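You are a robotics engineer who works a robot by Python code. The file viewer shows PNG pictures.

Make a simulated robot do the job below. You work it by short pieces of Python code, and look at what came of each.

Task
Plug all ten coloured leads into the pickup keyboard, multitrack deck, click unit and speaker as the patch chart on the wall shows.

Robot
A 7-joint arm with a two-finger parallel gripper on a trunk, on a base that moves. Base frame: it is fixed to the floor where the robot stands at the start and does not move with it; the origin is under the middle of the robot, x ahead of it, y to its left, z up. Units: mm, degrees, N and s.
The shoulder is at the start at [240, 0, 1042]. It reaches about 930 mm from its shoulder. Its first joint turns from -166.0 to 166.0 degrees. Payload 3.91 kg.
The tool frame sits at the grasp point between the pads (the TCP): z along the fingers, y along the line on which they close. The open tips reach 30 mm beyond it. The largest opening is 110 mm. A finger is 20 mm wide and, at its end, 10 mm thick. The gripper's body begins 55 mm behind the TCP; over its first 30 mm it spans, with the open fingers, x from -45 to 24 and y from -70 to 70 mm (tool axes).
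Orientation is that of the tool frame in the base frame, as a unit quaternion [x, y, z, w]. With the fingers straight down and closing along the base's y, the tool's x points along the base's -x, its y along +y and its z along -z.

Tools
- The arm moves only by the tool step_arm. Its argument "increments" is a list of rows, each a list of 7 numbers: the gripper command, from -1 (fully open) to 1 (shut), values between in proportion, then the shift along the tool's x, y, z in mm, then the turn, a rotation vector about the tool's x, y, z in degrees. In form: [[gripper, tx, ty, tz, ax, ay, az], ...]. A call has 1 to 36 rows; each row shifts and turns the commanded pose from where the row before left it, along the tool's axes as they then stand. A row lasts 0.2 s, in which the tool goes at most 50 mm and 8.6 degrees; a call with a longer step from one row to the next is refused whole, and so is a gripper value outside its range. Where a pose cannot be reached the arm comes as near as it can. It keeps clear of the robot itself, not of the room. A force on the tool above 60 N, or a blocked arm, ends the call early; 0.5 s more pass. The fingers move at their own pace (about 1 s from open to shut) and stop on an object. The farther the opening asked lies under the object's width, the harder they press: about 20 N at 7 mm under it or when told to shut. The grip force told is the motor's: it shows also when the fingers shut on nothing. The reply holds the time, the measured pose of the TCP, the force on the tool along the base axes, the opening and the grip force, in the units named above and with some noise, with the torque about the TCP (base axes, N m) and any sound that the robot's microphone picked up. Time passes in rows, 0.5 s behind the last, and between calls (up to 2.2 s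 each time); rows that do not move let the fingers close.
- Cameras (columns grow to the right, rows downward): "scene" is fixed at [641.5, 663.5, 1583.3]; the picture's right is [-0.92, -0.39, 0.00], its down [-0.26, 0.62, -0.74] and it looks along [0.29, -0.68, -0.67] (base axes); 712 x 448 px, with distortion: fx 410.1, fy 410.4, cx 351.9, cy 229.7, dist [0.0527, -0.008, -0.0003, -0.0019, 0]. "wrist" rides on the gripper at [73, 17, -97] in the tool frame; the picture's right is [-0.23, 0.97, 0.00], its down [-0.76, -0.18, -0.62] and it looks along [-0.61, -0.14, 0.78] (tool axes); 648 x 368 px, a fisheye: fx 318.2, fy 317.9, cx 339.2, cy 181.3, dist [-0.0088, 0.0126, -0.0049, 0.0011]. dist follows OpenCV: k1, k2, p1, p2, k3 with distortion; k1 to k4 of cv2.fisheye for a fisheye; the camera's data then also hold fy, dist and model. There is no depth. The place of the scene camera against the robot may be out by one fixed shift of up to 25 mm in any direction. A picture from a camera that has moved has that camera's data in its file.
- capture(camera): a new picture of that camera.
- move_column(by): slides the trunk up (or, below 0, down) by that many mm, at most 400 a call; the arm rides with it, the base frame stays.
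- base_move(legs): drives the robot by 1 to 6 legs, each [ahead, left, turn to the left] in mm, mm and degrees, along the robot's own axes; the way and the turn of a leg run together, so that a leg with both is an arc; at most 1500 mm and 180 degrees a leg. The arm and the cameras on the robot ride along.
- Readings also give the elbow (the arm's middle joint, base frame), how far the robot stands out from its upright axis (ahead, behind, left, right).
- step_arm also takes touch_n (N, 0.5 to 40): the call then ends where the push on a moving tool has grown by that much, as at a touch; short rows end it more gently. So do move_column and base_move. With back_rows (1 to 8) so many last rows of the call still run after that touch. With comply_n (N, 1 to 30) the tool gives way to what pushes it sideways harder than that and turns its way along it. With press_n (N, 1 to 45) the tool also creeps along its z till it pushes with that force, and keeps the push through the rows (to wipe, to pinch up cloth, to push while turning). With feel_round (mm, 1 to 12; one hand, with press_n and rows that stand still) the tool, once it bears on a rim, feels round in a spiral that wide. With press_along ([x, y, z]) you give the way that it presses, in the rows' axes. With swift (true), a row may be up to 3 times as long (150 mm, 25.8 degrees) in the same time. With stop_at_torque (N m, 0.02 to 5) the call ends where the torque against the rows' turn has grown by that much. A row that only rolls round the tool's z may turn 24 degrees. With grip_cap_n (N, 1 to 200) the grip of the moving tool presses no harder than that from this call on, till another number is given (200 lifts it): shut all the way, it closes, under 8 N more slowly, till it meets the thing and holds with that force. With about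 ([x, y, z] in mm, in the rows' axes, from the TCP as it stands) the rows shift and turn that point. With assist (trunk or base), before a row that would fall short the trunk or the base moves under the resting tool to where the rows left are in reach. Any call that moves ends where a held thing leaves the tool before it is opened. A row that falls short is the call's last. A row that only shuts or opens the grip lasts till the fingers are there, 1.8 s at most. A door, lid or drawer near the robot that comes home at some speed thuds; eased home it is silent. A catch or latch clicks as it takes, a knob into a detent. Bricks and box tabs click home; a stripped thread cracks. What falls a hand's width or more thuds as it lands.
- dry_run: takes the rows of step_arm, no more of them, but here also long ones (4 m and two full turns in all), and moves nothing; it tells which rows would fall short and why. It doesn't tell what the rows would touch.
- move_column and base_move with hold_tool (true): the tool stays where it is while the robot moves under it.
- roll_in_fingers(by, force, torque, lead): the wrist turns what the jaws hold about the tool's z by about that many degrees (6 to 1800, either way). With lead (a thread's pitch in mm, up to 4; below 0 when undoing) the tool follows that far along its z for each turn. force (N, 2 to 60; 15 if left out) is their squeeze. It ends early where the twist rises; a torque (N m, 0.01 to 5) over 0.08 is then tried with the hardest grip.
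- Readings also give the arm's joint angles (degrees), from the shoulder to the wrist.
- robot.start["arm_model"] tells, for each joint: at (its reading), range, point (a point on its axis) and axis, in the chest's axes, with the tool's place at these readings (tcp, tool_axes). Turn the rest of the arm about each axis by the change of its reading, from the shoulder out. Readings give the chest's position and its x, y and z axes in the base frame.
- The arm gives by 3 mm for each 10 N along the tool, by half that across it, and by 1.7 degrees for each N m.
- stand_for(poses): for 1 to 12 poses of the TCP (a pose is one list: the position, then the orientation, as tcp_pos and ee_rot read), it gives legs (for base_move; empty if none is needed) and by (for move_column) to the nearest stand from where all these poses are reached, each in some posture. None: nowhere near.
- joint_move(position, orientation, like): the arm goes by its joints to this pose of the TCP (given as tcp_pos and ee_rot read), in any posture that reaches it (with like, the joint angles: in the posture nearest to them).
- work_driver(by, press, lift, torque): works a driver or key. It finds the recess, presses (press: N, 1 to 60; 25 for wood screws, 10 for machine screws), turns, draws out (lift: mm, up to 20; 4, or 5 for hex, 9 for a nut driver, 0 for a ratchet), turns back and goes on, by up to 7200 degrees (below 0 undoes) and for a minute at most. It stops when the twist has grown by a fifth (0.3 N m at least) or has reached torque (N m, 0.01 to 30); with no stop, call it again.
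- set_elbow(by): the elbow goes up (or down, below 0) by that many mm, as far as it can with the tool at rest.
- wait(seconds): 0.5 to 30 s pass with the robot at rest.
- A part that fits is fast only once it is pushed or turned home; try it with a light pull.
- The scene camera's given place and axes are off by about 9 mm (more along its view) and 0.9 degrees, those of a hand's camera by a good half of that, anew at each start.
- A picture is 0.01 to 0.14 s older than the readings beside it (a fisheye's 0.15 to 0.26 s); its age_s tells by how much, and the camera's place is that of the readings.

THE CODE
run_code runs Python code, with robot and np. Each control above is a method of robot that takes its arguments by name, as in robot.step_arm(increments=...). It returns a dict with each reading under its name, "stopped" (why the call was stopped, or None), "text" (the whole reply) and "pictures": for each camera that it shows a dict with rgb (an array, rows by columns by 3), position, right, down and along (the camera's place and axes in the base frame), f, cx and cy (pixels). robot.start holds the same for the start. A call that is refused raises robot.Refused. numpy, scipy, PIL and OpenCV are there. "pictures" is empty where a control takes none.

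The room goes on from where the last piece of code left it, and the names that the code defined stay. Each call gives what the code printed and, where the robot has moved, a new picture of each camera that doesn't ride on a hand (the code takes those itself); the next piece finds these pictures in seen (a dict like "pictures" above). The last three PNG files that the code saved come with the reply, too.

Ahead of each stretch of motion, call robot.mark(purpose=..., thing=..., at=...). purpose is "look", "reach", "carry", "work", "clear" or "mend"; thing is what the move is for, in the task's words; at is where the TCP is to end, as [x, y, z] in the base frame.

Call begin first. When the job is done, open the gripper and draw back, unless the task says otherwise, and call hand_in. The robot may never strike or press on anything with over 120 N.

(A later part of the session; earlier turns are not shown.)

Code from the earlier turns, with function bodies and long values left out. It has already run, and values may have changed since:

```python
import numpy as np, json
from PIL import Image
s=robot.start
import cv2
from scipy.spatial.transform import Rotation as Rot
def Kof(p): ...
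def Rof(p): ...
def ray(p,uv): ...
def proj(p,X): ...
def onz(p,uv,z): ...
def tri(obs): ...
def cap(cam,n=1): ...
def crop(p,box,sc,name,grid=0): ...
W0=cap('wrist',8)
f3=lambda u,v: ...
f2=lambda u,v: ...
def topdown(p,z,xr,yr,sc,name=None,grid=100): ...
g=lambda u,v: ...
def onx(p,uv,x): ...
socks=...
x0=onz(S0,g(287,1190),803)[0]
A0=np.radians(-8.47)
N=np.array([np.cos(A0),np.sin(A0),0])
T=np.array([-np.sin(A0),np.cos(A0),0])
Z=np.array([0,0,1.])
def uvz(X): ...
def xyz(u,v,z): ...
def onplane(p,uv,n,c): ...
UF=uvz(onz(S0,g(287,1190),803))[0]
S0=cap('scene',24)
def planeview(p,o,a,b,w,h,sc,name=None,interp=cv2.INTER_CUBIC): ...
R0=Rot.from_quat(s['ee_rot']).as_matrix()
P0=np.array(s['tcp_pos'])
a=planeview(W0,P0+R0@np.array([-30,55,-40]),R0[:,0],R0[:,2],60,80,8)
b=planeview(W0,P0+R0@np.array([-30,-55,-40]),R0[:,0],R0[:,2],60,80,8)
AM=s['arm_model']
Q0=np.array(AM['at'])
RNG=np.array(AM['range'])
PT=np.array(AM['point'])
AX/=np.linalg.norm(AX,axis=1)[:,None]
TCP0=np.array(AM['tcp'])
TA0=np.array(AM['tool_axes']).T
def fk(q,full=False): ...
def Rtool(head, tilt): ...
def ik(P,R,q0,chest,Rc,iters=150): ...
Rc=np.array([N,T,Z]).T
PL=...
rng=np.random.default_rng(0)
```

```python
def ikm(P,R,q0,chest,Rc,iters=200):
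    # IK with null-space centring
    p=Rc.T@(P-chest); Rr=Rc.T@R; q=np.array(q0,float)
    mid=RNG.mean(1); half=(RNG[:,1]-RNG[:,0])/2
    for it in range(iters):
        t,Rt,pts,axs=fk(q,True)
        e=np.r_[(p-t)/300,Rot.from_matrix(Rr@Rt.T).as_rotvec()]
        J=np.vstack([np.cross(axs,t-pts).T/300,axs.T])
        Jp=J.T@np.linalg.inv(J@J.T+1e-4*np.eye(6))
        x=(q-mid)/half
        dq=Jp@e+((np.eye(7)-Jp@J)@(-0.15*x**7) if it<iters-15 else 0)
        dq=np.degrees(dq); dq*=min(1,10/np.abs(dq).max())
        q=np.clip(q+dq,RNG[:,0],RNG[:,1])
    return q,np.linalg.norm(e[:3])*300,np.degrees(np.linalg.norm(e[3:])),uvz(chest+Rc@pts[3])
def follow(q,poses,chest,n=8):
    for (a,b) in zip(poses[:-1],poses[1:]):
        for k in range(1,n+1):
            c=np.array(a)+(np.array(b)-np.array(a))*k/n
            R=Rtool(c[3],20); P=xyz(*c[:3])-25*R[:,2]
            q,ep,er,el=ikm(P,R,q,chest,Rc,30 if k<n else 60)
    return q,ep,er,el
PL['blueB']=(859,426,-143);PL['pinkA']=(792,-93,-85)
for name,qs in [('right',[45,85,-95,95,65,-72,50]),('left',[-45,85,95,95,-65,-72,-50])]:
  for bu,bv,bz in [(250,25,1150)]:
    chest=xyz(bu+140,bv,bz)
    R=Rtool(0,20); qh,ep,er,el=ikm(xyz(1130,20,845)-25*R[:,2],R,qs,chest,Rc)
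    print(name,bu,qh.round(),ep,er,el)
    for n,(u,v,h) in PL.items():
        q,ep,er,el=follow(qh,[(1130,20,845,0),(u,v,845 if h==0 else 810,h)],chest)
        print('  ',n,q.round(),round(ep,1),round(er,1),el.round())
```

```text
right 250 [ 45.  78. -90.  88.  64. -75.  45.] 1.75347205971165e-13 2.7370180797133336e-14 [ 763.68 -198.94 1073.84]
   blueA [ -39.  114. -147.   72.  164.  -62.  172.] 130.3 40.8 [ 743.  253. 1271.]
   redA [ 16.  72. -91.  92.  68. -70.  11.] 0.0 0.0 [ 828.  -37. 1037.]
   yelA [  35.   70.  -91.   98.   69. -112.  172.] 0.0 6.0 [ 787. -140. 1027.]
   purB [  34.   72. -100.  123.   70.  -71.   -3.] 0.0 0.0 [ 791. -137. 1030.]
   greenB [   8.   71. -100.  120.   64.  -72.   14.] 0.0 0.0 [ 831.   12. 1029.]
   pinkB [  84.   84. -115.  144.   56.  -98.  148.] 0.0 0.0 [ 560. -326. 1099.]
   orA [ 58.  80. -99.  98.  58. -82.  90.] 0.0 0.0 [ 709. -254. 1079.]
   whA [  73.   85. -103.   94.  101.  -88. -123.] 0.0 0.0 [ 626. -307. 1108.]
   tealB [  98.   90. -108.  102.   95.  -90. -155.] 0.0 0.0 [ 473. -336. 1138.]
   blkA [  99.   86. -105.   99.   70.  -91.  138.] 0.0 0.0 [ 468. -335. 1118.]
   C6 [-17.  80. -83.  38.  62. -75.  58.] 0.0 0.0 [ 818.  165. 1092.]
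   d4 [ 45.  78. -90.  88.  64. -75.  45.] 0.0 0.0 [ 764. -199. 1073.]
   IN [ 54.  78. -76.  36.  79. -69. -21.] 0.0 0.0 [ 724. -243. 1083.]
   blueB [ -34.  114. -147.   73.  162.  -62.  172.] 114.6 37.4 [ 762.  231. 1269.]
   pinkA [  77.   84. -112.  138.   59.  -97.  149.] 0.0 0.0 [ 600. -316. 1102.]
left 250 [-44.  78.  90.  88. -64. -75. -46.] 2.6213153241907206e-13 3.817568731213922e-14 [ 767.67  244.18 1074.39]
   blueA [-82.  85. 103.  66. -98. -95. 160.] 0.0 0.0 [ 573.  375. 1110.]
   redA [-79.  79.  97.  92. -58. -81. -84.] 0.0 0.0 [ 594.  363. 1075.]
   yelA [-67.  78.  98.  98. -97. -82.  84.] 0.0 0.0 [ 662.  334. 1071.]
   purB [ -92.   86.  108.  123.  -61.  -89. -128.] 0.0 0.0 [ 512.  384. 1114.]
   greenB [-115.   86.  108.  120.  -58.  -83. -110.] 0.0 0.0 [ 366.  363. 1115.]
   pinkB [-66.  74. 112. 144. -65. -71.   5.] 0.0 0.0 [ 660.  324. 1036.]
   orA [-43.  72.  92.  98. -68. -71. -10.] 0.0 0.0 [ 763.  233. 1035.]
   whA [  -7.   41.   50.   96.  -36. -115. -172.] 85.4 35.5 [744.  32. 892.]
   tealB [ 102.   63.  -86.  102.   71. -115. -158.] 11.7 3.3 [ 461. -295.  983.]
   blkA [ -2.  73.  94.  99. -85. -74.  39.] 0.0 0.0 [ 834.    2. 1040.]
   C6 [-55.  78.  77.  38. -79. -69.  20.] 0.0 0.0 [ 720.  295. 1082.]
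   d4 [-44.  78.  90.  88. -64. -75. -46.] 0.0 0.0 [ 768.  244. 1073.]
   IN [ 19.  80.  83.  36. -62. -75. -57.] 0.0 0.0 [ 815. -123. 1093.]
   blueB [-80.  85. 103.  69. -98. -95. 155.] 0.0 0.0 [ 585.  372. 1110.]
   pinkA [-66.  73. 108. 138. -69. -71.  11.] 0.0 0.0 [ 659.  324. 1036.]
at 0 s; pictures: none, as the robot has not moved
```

```python
LOG=[]
def brief(r):
    P=np.array(r['tcp_pos']); R=Rot.from_quat(r['ee_rot']).as_matrix()
    F=P+30*R[:,2]; h,t,ro=htr(R)
    print('t%.1f'%r['time'],'F',uvz(F),'head %.1f tilt %.1f roll %.1f'%(h,t,ro),'f',uvz(np.array(r['wrist_force'])),'w',r['width'],'gf',r['finger_force'],'q',np.round(r['joint angles']),'stop',r['stopped'])
    known=('time','tcp_pos','ee_rot','wrist_force','torque','width','finger_force','joint angles','elbow','trunk travel','robot x','stands out','chest')
    for l in r['text'].split('\n'):
        if not l.startswith(known): print('   >',l)
def htr(R):
    f=np.cross(R[:,1],Z); f/=np.linalg.norm(f)
    return np.degrees(np.arctan2(f@T,f@N)),np.degrees(np.arctan2(R[:,2]@f,-R[2,2])),np.degrees(np.arcsin(R[2,1]))
print(htr(Rtool(143,20)))
robot.mark(purpose='reach',thing='white lead',at=list(xyz(881,-196,835)))
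r=robot.move_column(by=105); brief(r)
Rb=Rot.from_euler('z',8.47,degrees=True).as_matrix()
Rt=Rb@Rtool(143,20); Pt=np.array([650,-235,1010.])
try:
    r=robot.joint_move(position=list(Pt),orientation=list(Rot.from_matrix(Rt).as_quat()),like=[73,85,-103,94,101,-88,-123]); brief(r); print(r['text'])
except robot.Refused as e: print('refused',e)
```

```text
(np.float64(143.0), np.float64(20.000000000000004), np.float64(0.0))
t1.9 F [ 551.43 -239.75 1167.9 ] head 8.5 tilt 0.0 roll -0.1 f [ 0.26 -0.37  0.1 ] w 110.1 gf 0.1 q [ -6. 106.  62. 106.  66. 111.  71.] stop None
t13.4 F [ 668.79 -131.42  981.23] head 151.2 tilt 20.1 roll -0.2 f [-0.21  0.07 -0.7 ] w 110.1 gf 0.0 q [  77.  106.  -97.   93.  121.  -95. -129.] stop None
time: 13.4
tcp_pos: [650.3, -234.8, 1009.4]
ee_rot: [0.933, -0.314, -0.165, -0.057]
wrist_force: [-0.2, 0.1, -0.7]
torque: [0.01, -0.03, 0.02]
width: 110.1
finger_force: 0.0
joint angles: [77.4, 105.9, -97.1, 93.4, 121.2, -94.8, -129.4]
elbow: [349.7, -333.3, 1240.7]
trunk travel left (down, up): [-662.0, 21.0]
robot x, y, heading: [2.0, 0.1, 0.2]
stands out: [757.0, 340.0, 340.0, 399.0]
chest position: [139.9, 0.8, 1147.3]
chest axes: [[1.0, 0.0, 0.0], [0.0, 1.0, 0.0], [0.0, 0.0, 1.0]]
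at 13 s; pictures: scene
```

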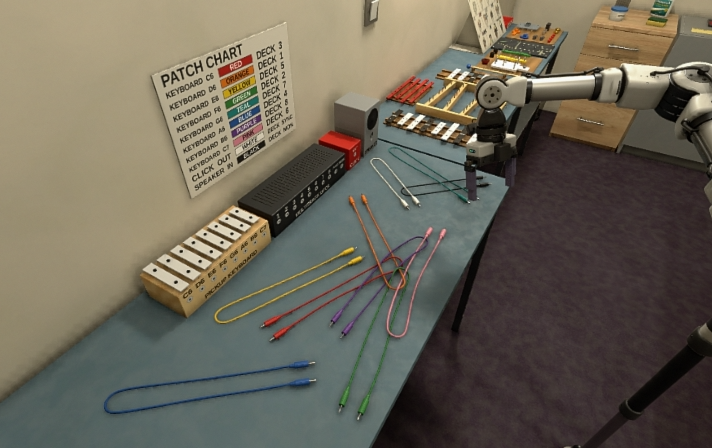

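```python
VIEWS={}
def snap(name=None,n=6):
    p=cap('wrist',n)
    if name: VIEWS[name]=p
    return p
def show(p,name,sc=2): Image.fromarray(p['rgb']).resize((p['rgb'].shape[1]*sc,p['rgb'].shape[0]*sc),Image.BICUBIC).save(name)
VIEWS['w0']=W0
rr=robot.capture(camera='wrist'); print(rr.keys()); print(rr['text'])
W1=snap('w1'); show(W1,'a.png')
r=robot.base_move(legs=[[249,6,-8.6]]); brief(r); print(r['text'])
W2=snap('w2'); show(W2,'b.png')
```

```text
dict_keys(['stopped', 'text', 'taken', 'pictures'])
taken
t15.6 F [ 888.47 -203.89  982.21] head 142.8 tilt 20.0 roll -0.1 f [-0.05 -0.31  0.2 ] w 110.1 gf 0.0 q [  78.  106.  -97.   94.  121.  -95. -129.] stop None
time: 15.6
tcp_pos: [855.9, -339.9, 1010.4]
ee_rot: [0.908, -0.382, -0.16, -0.068]
wrist_force: [-0.1, -0.3, 0.2]
torque: [-0.03, 0.02, -0.03]
width: 110.1
finger_force: 0.0
joint angles: [77.5, 105.9, -97.1, 93.5, 121.1, -94.8, -129.3]
elbow: [543.2, -393.6, 1242.9]
trunk travel left (down, up): [-662.0, 20.0]
robot x, y, heading: [250.7, -11.6, -8.5]
stands out: [757.0, 340.0, 340.0, 399.0]
chest position: [386.8, -31.5, 1147.3]
chest axes: [[0.9891, -0.1469, -0.0003], [0.1469, 0.9891, 0.0], [0.0003, -0.0001, 1.0]]
at 16 s; pictures: scene, a.png, b.png
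```

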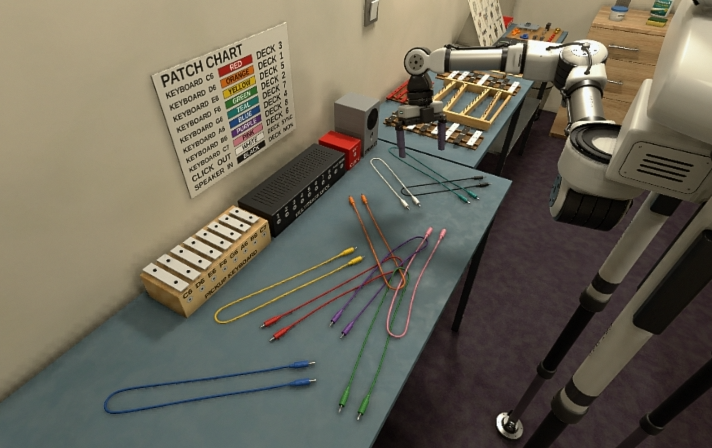

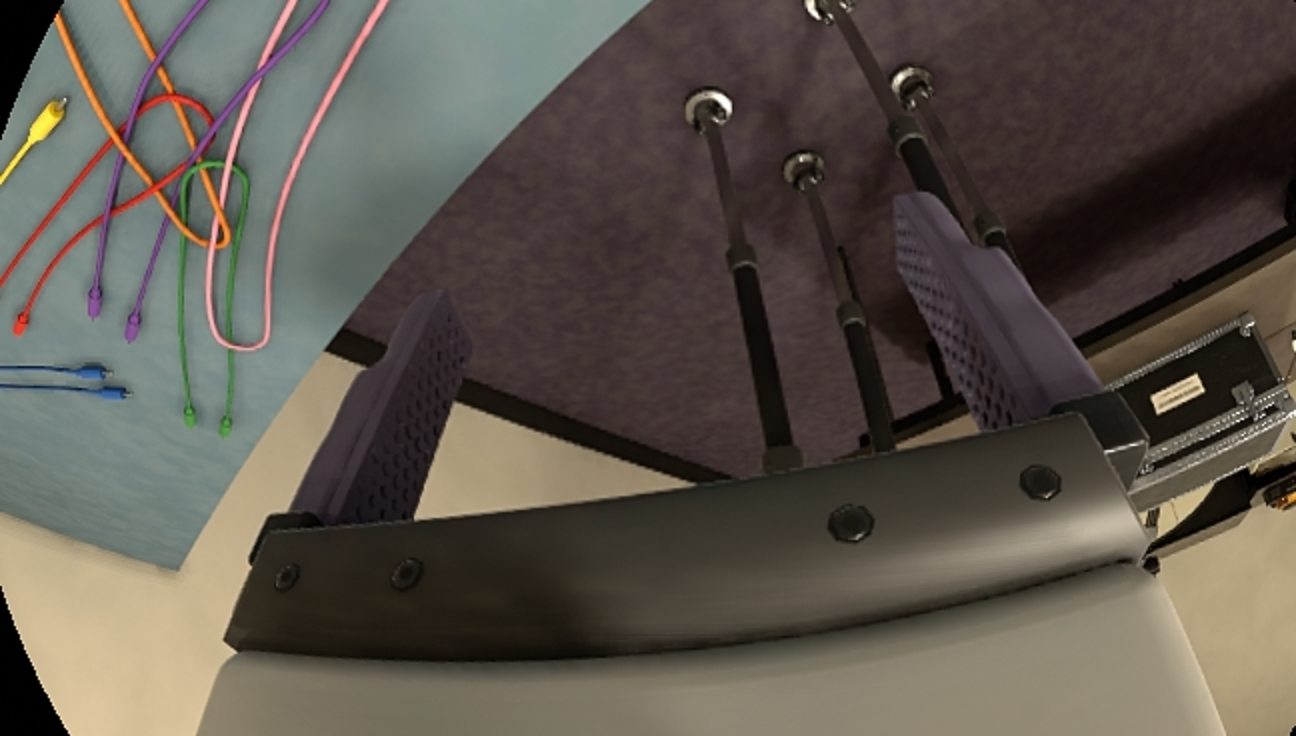

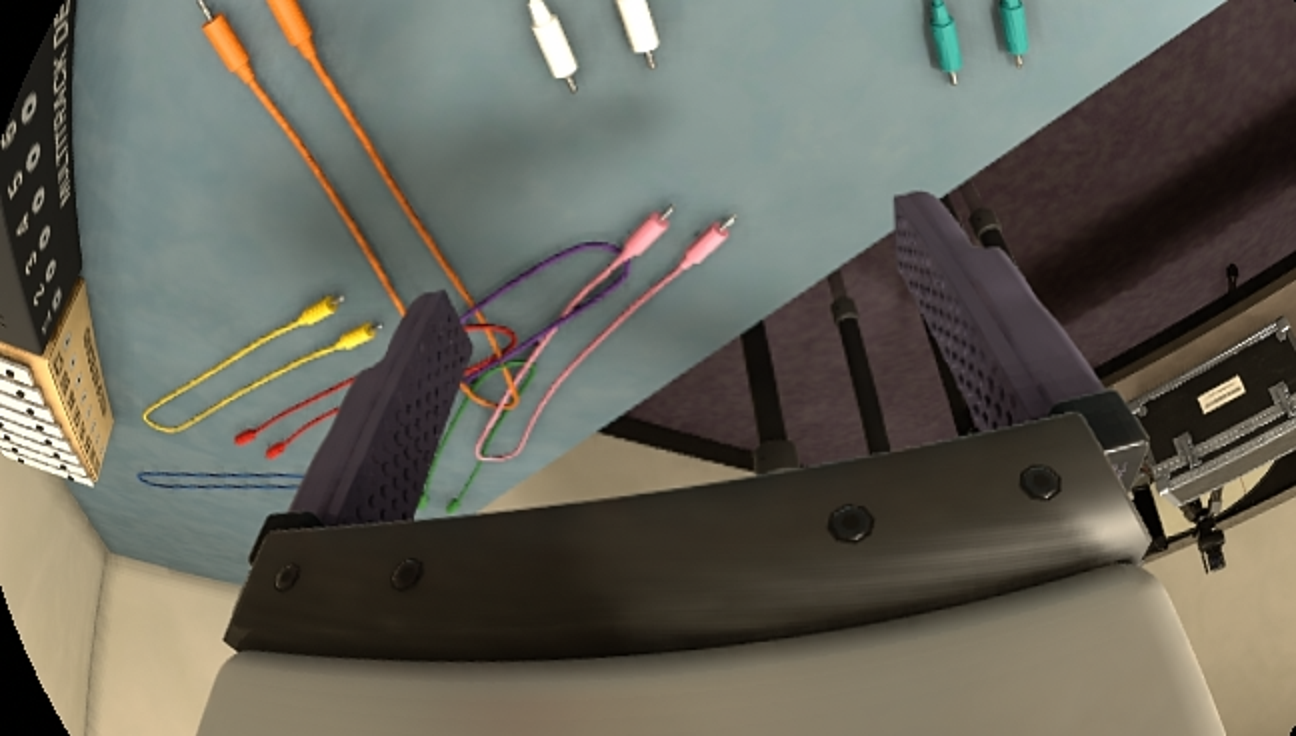

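```python
crop(W1,(20,0,170,140),8,'a.png')
crop(W2,(200,90,380,240),7,'b.png')
def topuv(p,z,ur,vr,sc,name=None,grid=100):
    im=planeview(p,xyz(ur[1],vr[1],z),-T,-N,vr[1]-vr[0],ur[1]-ur[0],sc)
    raw=im.copy()
    if grid:
        for x in np.arange(np.ceil(ur[0]/grid)*grid,ur[1],grid):
            r=int((ur[1]-x)*sc); cv2.line(im,(0,r),(12,r),(255,255,0),1); cv2.putText(im,str(int(x)),(14,r+4),0,.45,(255,255,0),1)
            for y in np.arange(np.ceil(vr[0]/grid)*grid,vr[1],grid):
                cv2.drawMarker(im,(int((vr[1]-y)*sc),r),(255,255,255),0,5,1)
        for y in np.arange(np.ceil(vr[0]/grid)*grid,vr[1],grid):
            c=int((vr[1]-y)*sc); cv2.line(im,(c,0),(c,12),(255,255,0),1); cv2.putText(im,str(int(y)),(c-14,26),0,.45,(255,255,0),1)
    if name: Image.fromarray(im).save(name)
    return im
topuv(W2,809,(680,1180),(-400,200),2,'c.png',50);
```

```text
at 16 s; pictures: a.png, b.png, c.png
```

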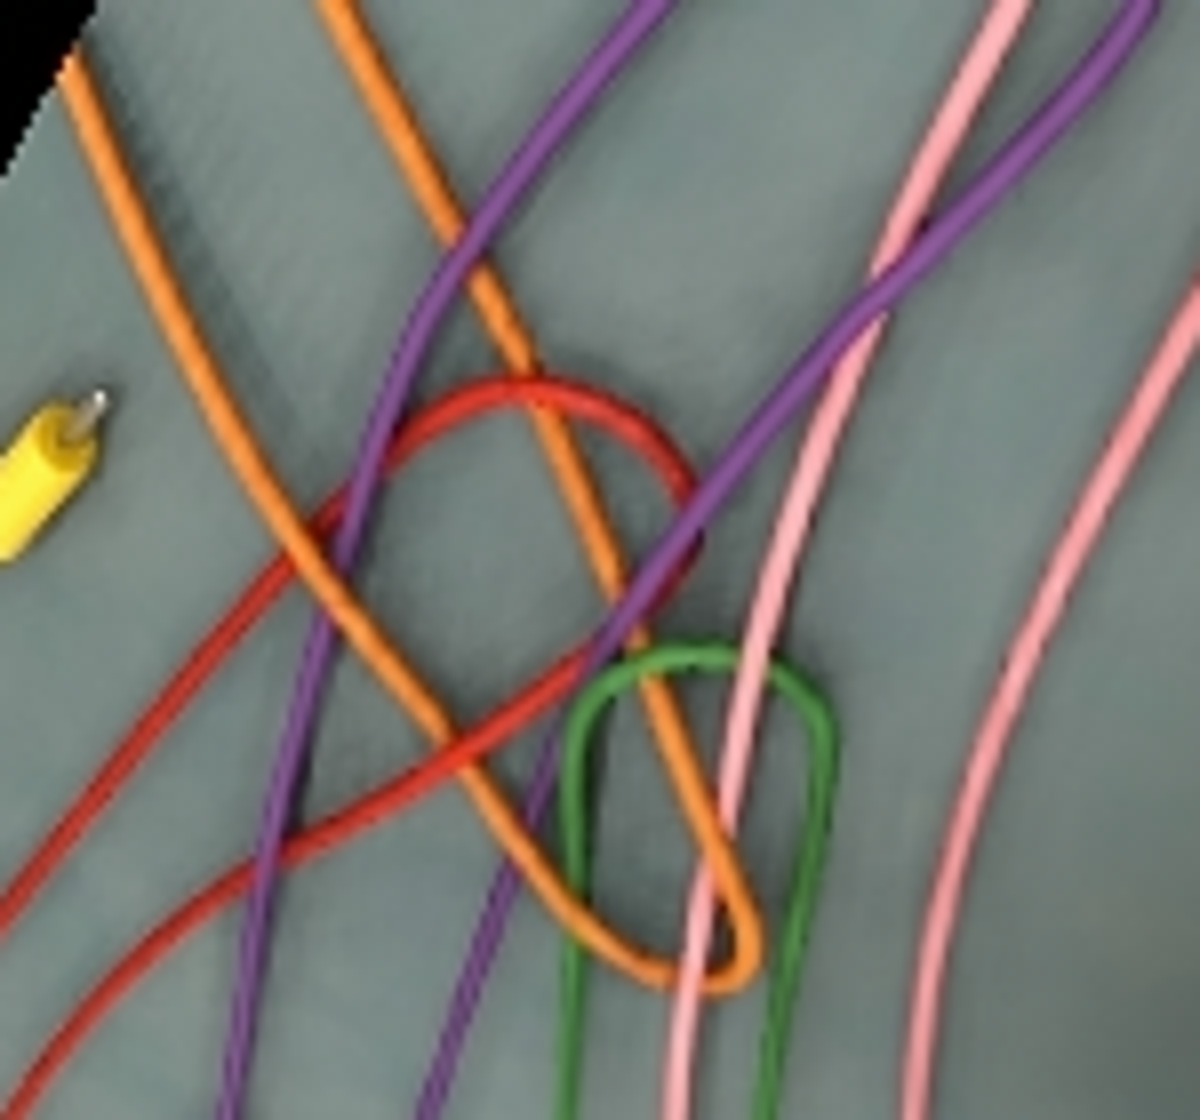

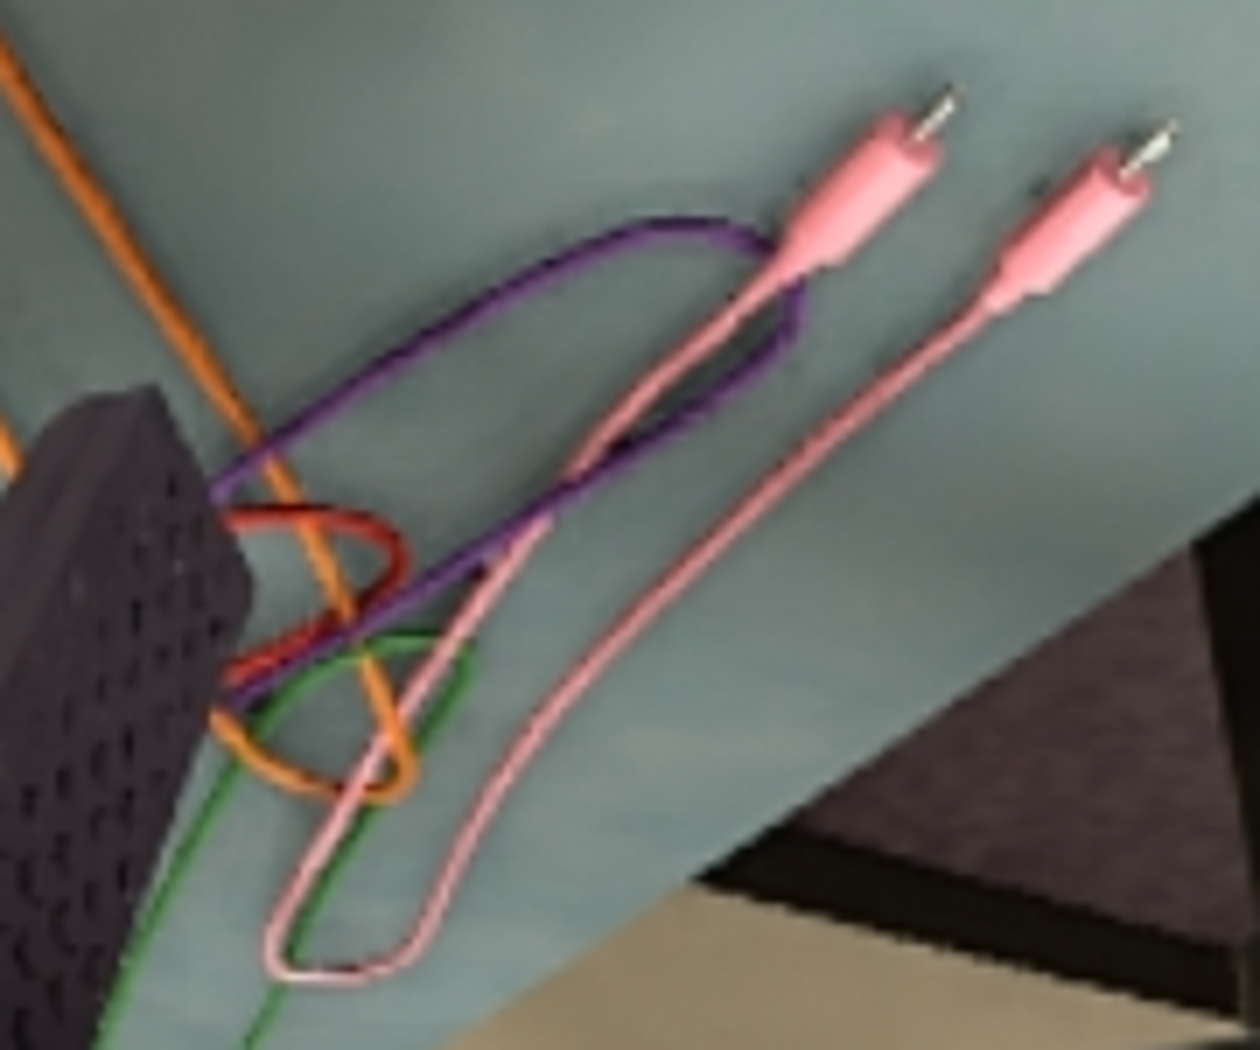

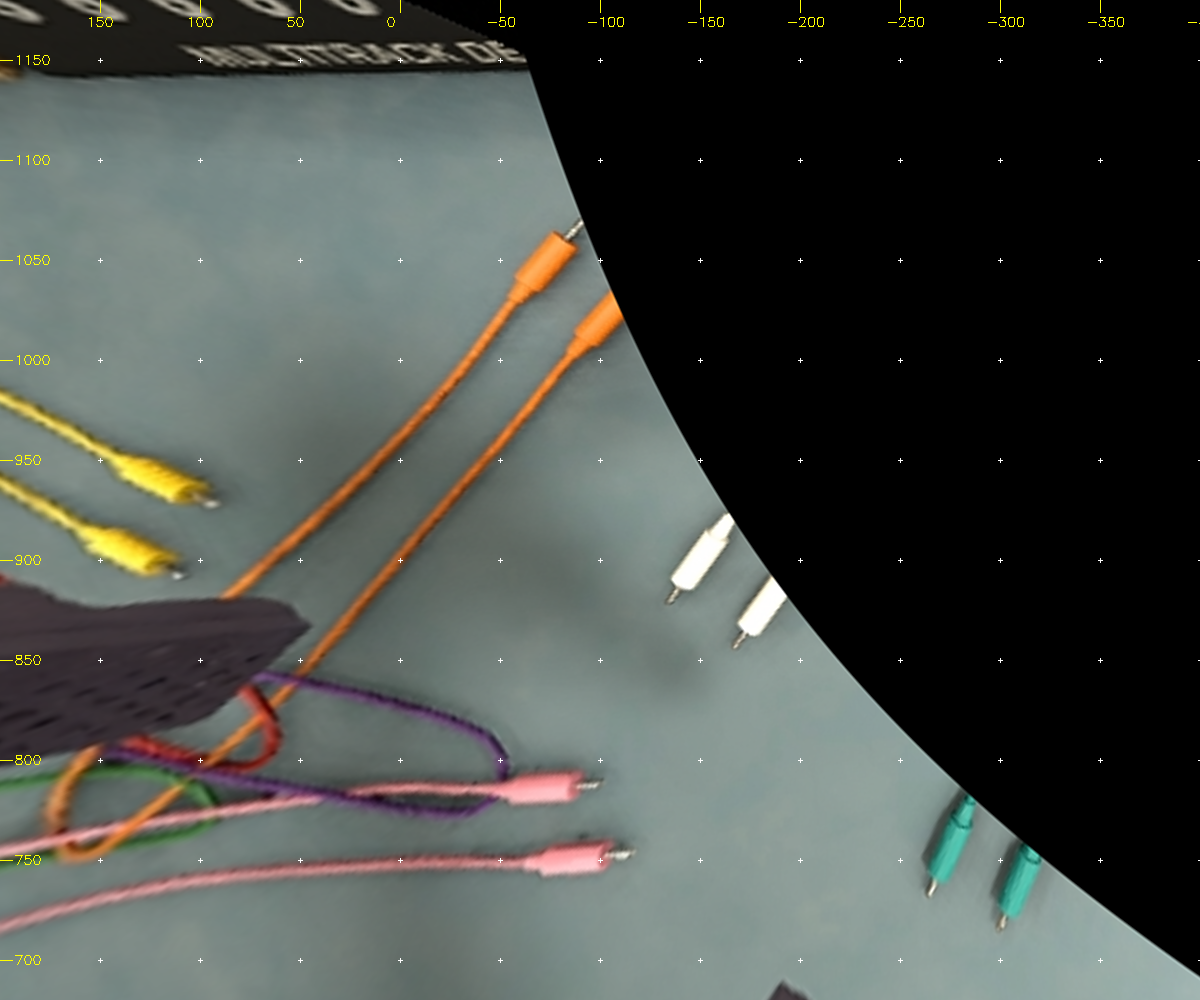

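```python
from scipy.interpolate import PchipInterpolator, CubicSpline
LAST=r
def state(r=None):
    r=r or LAST
    P=np.array(r['tcp_pos'],float); R=Rot.from_quat(r['ee_rot']).as_matrix(); return P,R
def curpose():
    P,R=state(); h,t,ro=htr(R); return np.r_[uvz(P+30*R[:,2]),h,t]
def pose2(c):
    R=Rtool(c[3],c[4]); return xyz(*c[:3])-30*R[:,2],R
def gcmd(w): return float(np.clip(1-w/55,-1,1))
def rows_from(poses,grips,start=None):
    P,R=start or state(); rows=[]
    for (P1,R1),gr in zip(poses,grips):
        d=R.T@(P1-P); a=np.degrees(Rot.from_matrix(R.T@R1).as_rotvec())
        rows.append([float(gr)]+[float(x) for x in d]+[float(x) for x in a]); P,R=P1,R1
    return rows
def path(wps,vmax=42,amax=8.0,ease=2.0,c0=None):
    # smooth path through waypoints (u,v,z,head,tilt of the finger tip); returns list of 5-vectors, one a row
    W=np.array([curpose() if c0 is None else c0]+[list(w) for w in wps],float)
    seg=np.maximum(np.linalg.norm(np.diff(W[:,:3],axis=0),axis=1)/vmax,np.linalg.norm(np.diff(W[:,3:],axis=0),axis=1)/amax)+1e-3
    sp=PchipInterpolator(np.r_[0,np.cumsum(seg)],W)
    ss=np.linspace(0,seg.sum(),600); C=sp(ss)
    Ps=np.array([pose2(c)[0] for c in C])
    d=np.maximum(np.linalg.norm(np.diff(Ps,axis=0),axis=1)/vmax,np.linalg.norm(np.diff(C[:,3:],axis=0),axis=1)/amax)+1e-9
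    L=np.r_[0,np.cumsum(d)]; tot=L[-1]
    n=max(2,int(np.ceil(tot+ease)))
    t=(np.arange(n)+.5); v=np.minimum(1,np.minimum(t,n-t)/ease)
    while v.sum()<tot:
        n+=1; t=(np.arange(n)+.5); v=np.minimum(1,np.minimum(t,n-t)/ease)
    l=np.cumsum(v)/v.sum()*tot
    return [sp(np.interp(x,L,ss)) for x in l]
def go(wps,grip,dry=False,tail=0,vmax=42,amax=8.0,ease=2.0,c0=None,**kw):
    global LAST
    cs=path(wps,vmax,amax,ease,c0); cs=cs+[cs[-1]]*tail
    gs=[grip(i,len(cs)) for i in range(len(cs))] if callable(grip) else [grip]*len(cs)
    rows=rows_from([pose2(c) for c in cs],gs)
    if dry:
        if len(rows)>36:
            k=int(np.ceil(len(cs)/36)); idx=list(range(len(cs)-1,-1,-k))[::-1]
            rows=rows_from([pose2(cs[i]) for i in idx],[gs[i] for i in idx])
        d=robot.dry_run(increments=rows); print(len(cs),'rows; dry:',d['text']); return d
    for i in range(0,len(rows),36):
        LAST=robot.step_arm(increments=rows[i:i+36],**kw)
        if LAST['stopped']: break
    brief(LAST); return LAST
tgt=(879,-186,856,143,20)
go([tgt],gcmd(32),dry=True)
go([tgt],gcmd(32),vmax=30,tail=1)
W3=snap('w3'); show(W3,'a.png')
```

```text
6 rows; dry: every row is in reach
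t17.4 F [ 879.21 -186.4   855.02] head 142.8 tilt 20.1 roll -0.2 f [ 0.35  0.36 -0.1 ] w 32.0 gf 0.1 q [  76.   97. -106.   97.  112.  -85. -127.] stop None
   > joints allow a turn about the tool's z of: [320.0, -50.0]
at 17 s; pictures: scene, a.png
```

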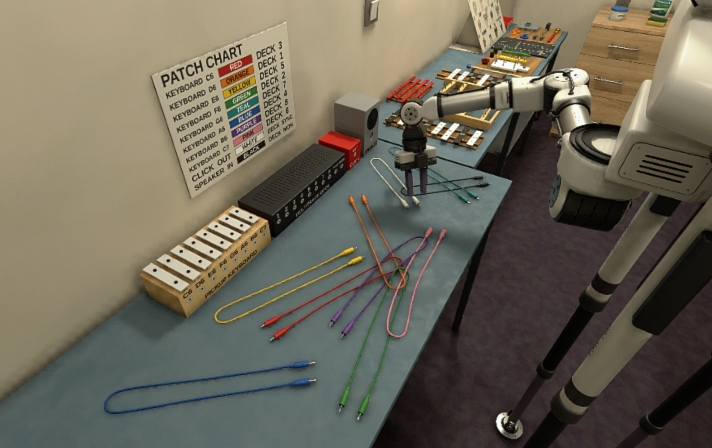

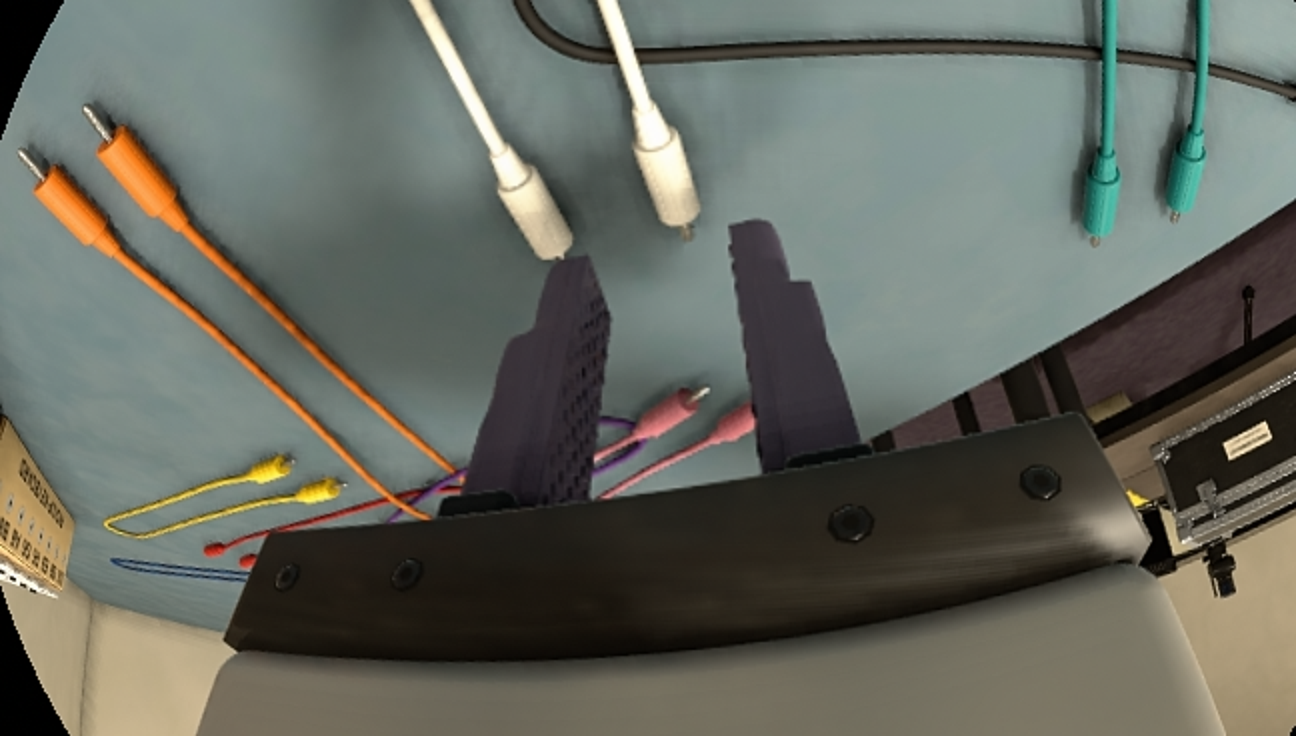

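```python
def sheet(items,name,half=14,sc=10,cols=5):
    tiles=[]
    for lab,p,uv in items:
        x0=int(round(uv[0]))-half; y0=int(round(uv[1]))-half
        im=np.array(Image.fromarray(p['rgb']).crop((x0,y0,x0+2*half,y0+2*half)).resize((2*half*sc,2*half*sc),Image.BICUBIC))
        c=(int((uv[0]-x0+.5)*sc),int((uv[1]-y0+.5)*sc))
        cv2.drawMarker(im,c,(255,0,255),cv2.MARKER_CROSS,9,1)
        cv2.putText(im,'%s %.1f %.1f'%(lab,uv[0],uv[1]),(3,14),0,.45,(255,255,0),1)
        im[0]=0; im[:,0]=0; tiles.append(im)
    while len(tiles)%cols: tiles.append(np.zeros_like(tiles[0]))
    Image.fromarray(np.vstack([np.hstack(tiles[i:i+cols]) for i in range(0,len(tiles),cols)])).save(name)
VIEWS['s']=S0
OBS={ # pin tips
'whB':{'w3':f2(688,238),'w2':f2(653,66),'w0':f2(778,438),'s':f3(1261,619)},
'whA':{'w2':f2(575,91),'w0':f2(814,455),'s':f3(1228,628)},
'teA':{'w3':f2(1095,245),'w2':f2(954,83),'w0':f2(651,332),'s':f3(1409,609)},
'teB':{'w3':f2(1175,221),'w2':f2(1021,65),'w0':f2(601,317),'s':f3(1437,598)},
'piA':{'w3':f2(707,390),'w2':f2(672,207),'w0':f2(860,374)},
'piB':{'w2':f2(735,216),'w0':f2(846,342)},
'yeA':{'w3':f2(294,457),'w2':f2(343,298),'s':f3(1069,744)},
'yeB':{'w3':f2(345,484),'w2':f2(381,325),'w1':f2(64,99),'s':f3(1094,770)},
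'orA':{'w3':f2(22,151),'w2':f2(199,0)},
}
sheet([(k+v,VIEWS[v],uv) for k,o in OBS.items() for v,uv in o.items()],'a.png',half=11,sc=10,cols=6)
crop(W3,(220,100,440,260),6,'b.png',10)
```

```text
at 17 s; pictures: a.png, b.png
```

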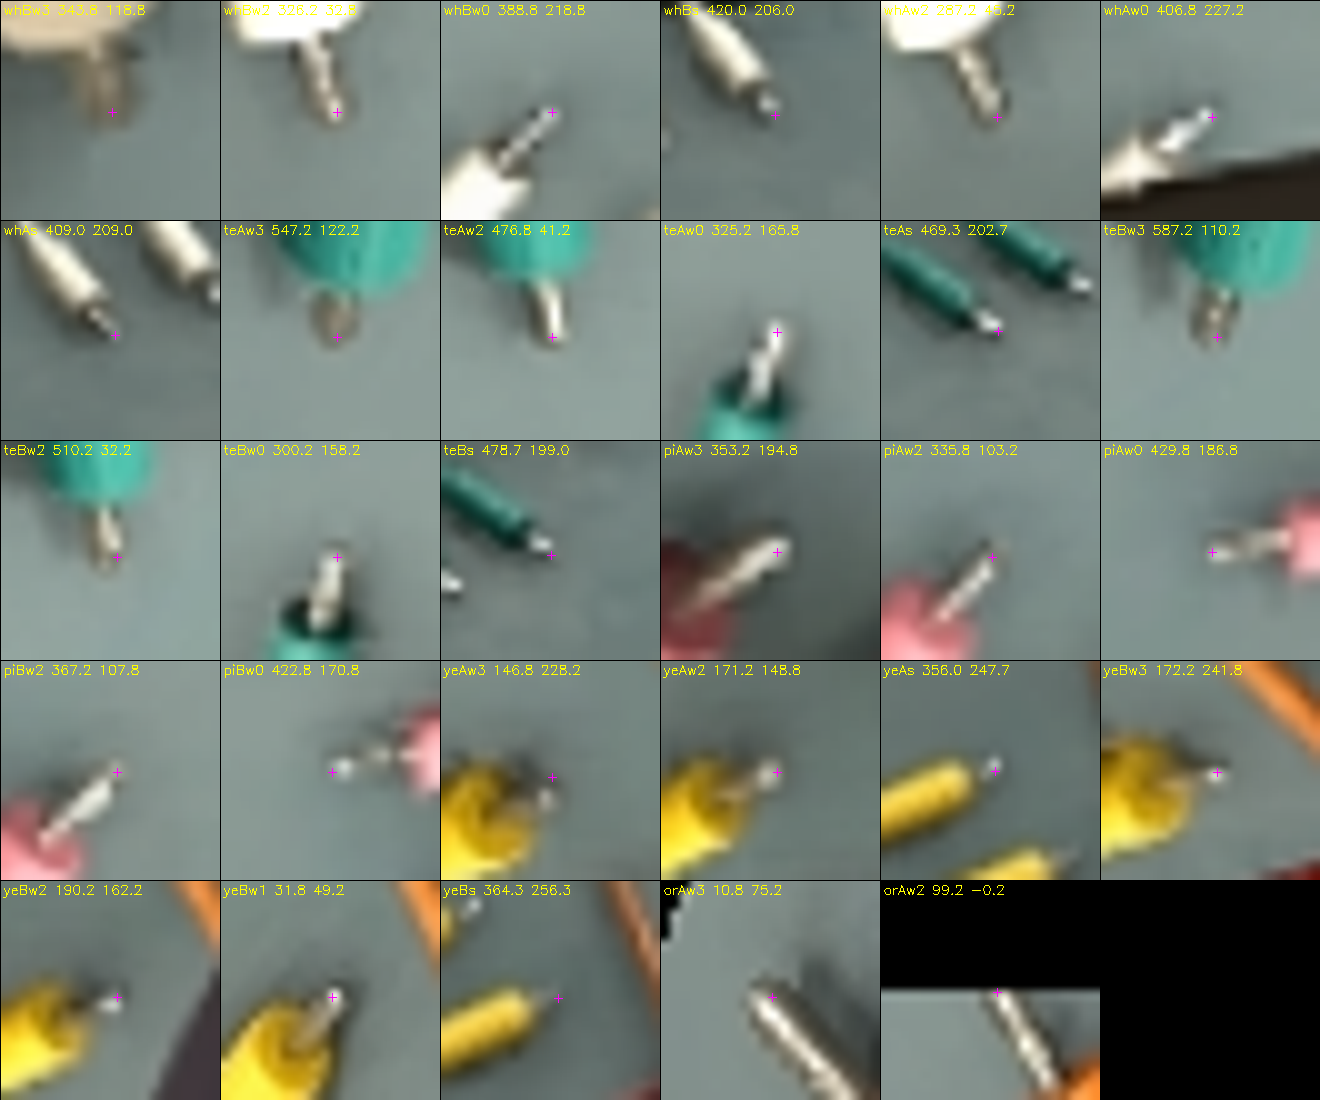

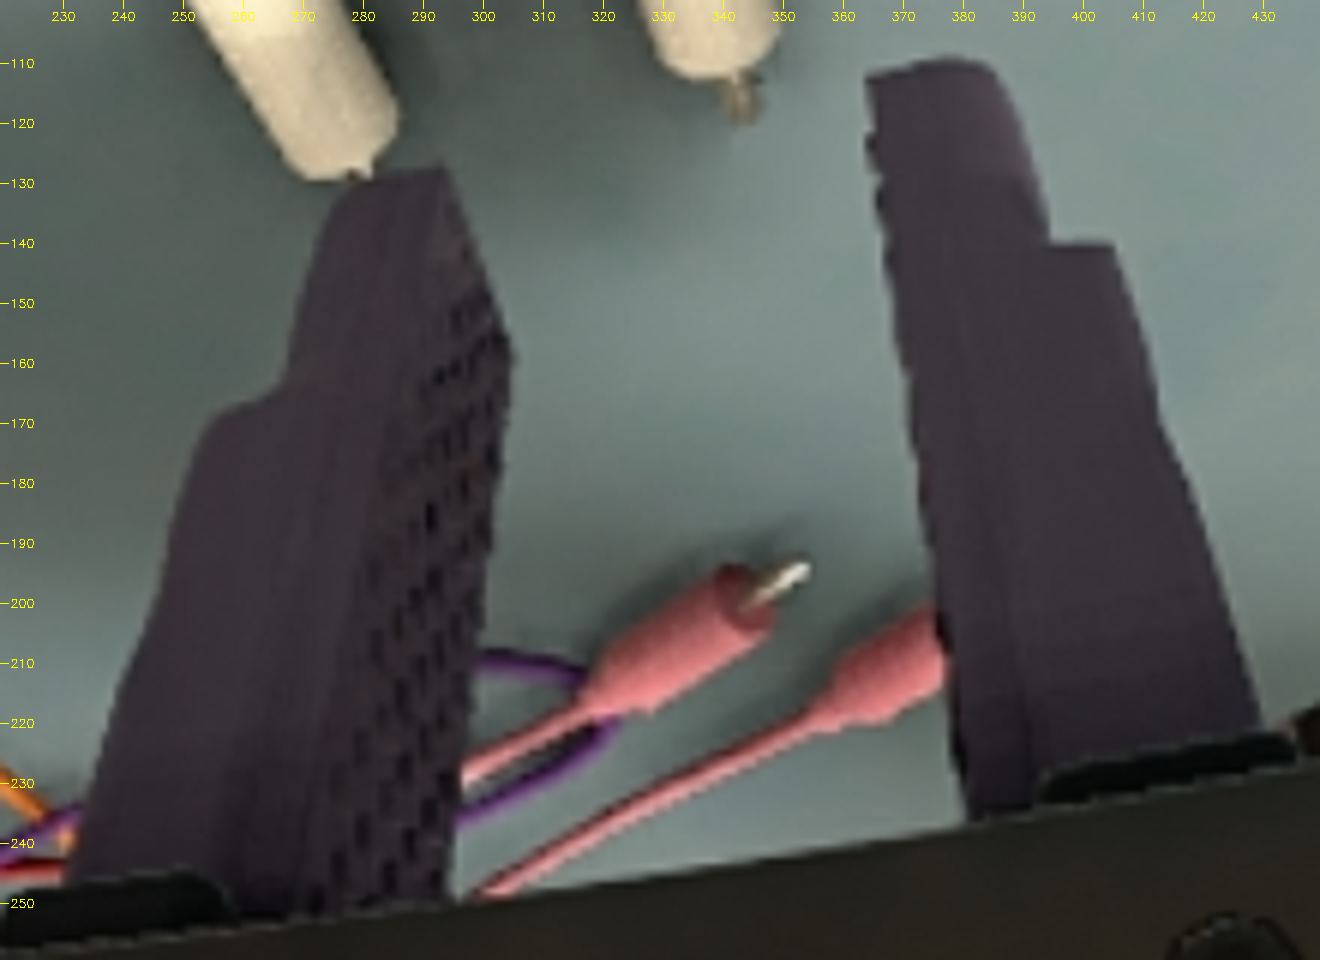

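```python
for i in range(4):
    p=robot.capture(camera='wrist')['pictures']['wrist']; print(p['position'],p['along']*100,p['age_s'])
P,R=state(); print(LAST['tcp_pos'],LAST['ee_rot'])
print(R.T@(W3['position']-P), (R.T@Rof(W3)).T*100)
print(R0.T@(W0['position']-P0),(R0.T@Rof(W0)).T*100)
P2=np.array([855.9,-339.9,1010.4]);R2=Rot.from_quat([0.908,-0.382,-0.16,-0.068]).as_matrix()
print(R2.T@(W2['position']-P2),(R2.T@Rof(W2)).T*100)
P1=np.array([650.3,-234.8,1009.4]);R1=Rot.from_quat([0.933,-0.314,-0.165,-0.057]).as_matrix()
print(R1.T@(W1['position']-P1),(R1.T@Rof(W1)).T*100)
crop(W2,(190,130,260,270),8,'a.png',10); crop(W2,(435,85,535,225),8,'b.png',10)
```

```text
[ 907.7 -407.1  951. ] [-48.47  69.87 -52.62] 0.254
[ 907.7 -407.1  951. ] [-48.47  69.87 -52.62] 0.254
[ 907.7 -407.1  951. ] [-48.47  69.87 -52.62] 0.254
[ 907.7 -407.1  951. ] [-48.47  69.87 -52.62] 0.254
[849.3, -321.3, 883.2] [0.907, -0.382, -0.16, -0.069]
[ 72.69  17.91 -98.81] [[-22.58  97.42  -0.15]
 [-76.2  -17.77 -62.27]
 [-60.68 -13.94  78.25]]
[ 72.9   18.81 -97.34] [[-22.69  97.39  -0.13]
 [-76.2  -17.83 -62.24]
 [-60.64 -14.02  78.27]]
[ 73.08  17.59 -95.83] [[-22.84  97.36   0.32]
 [-76.26 -17.69 -62.22]
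 [-60.52 -14.45  78.28]]
[ 73.25  16.62 -97.15] [[-22.74  97.37   0.04]
 [-76.24 -17.79 -62.21]
 [-60.57 -14.18  78.29]]
at 17 s; pictures: a.png, b.png
```

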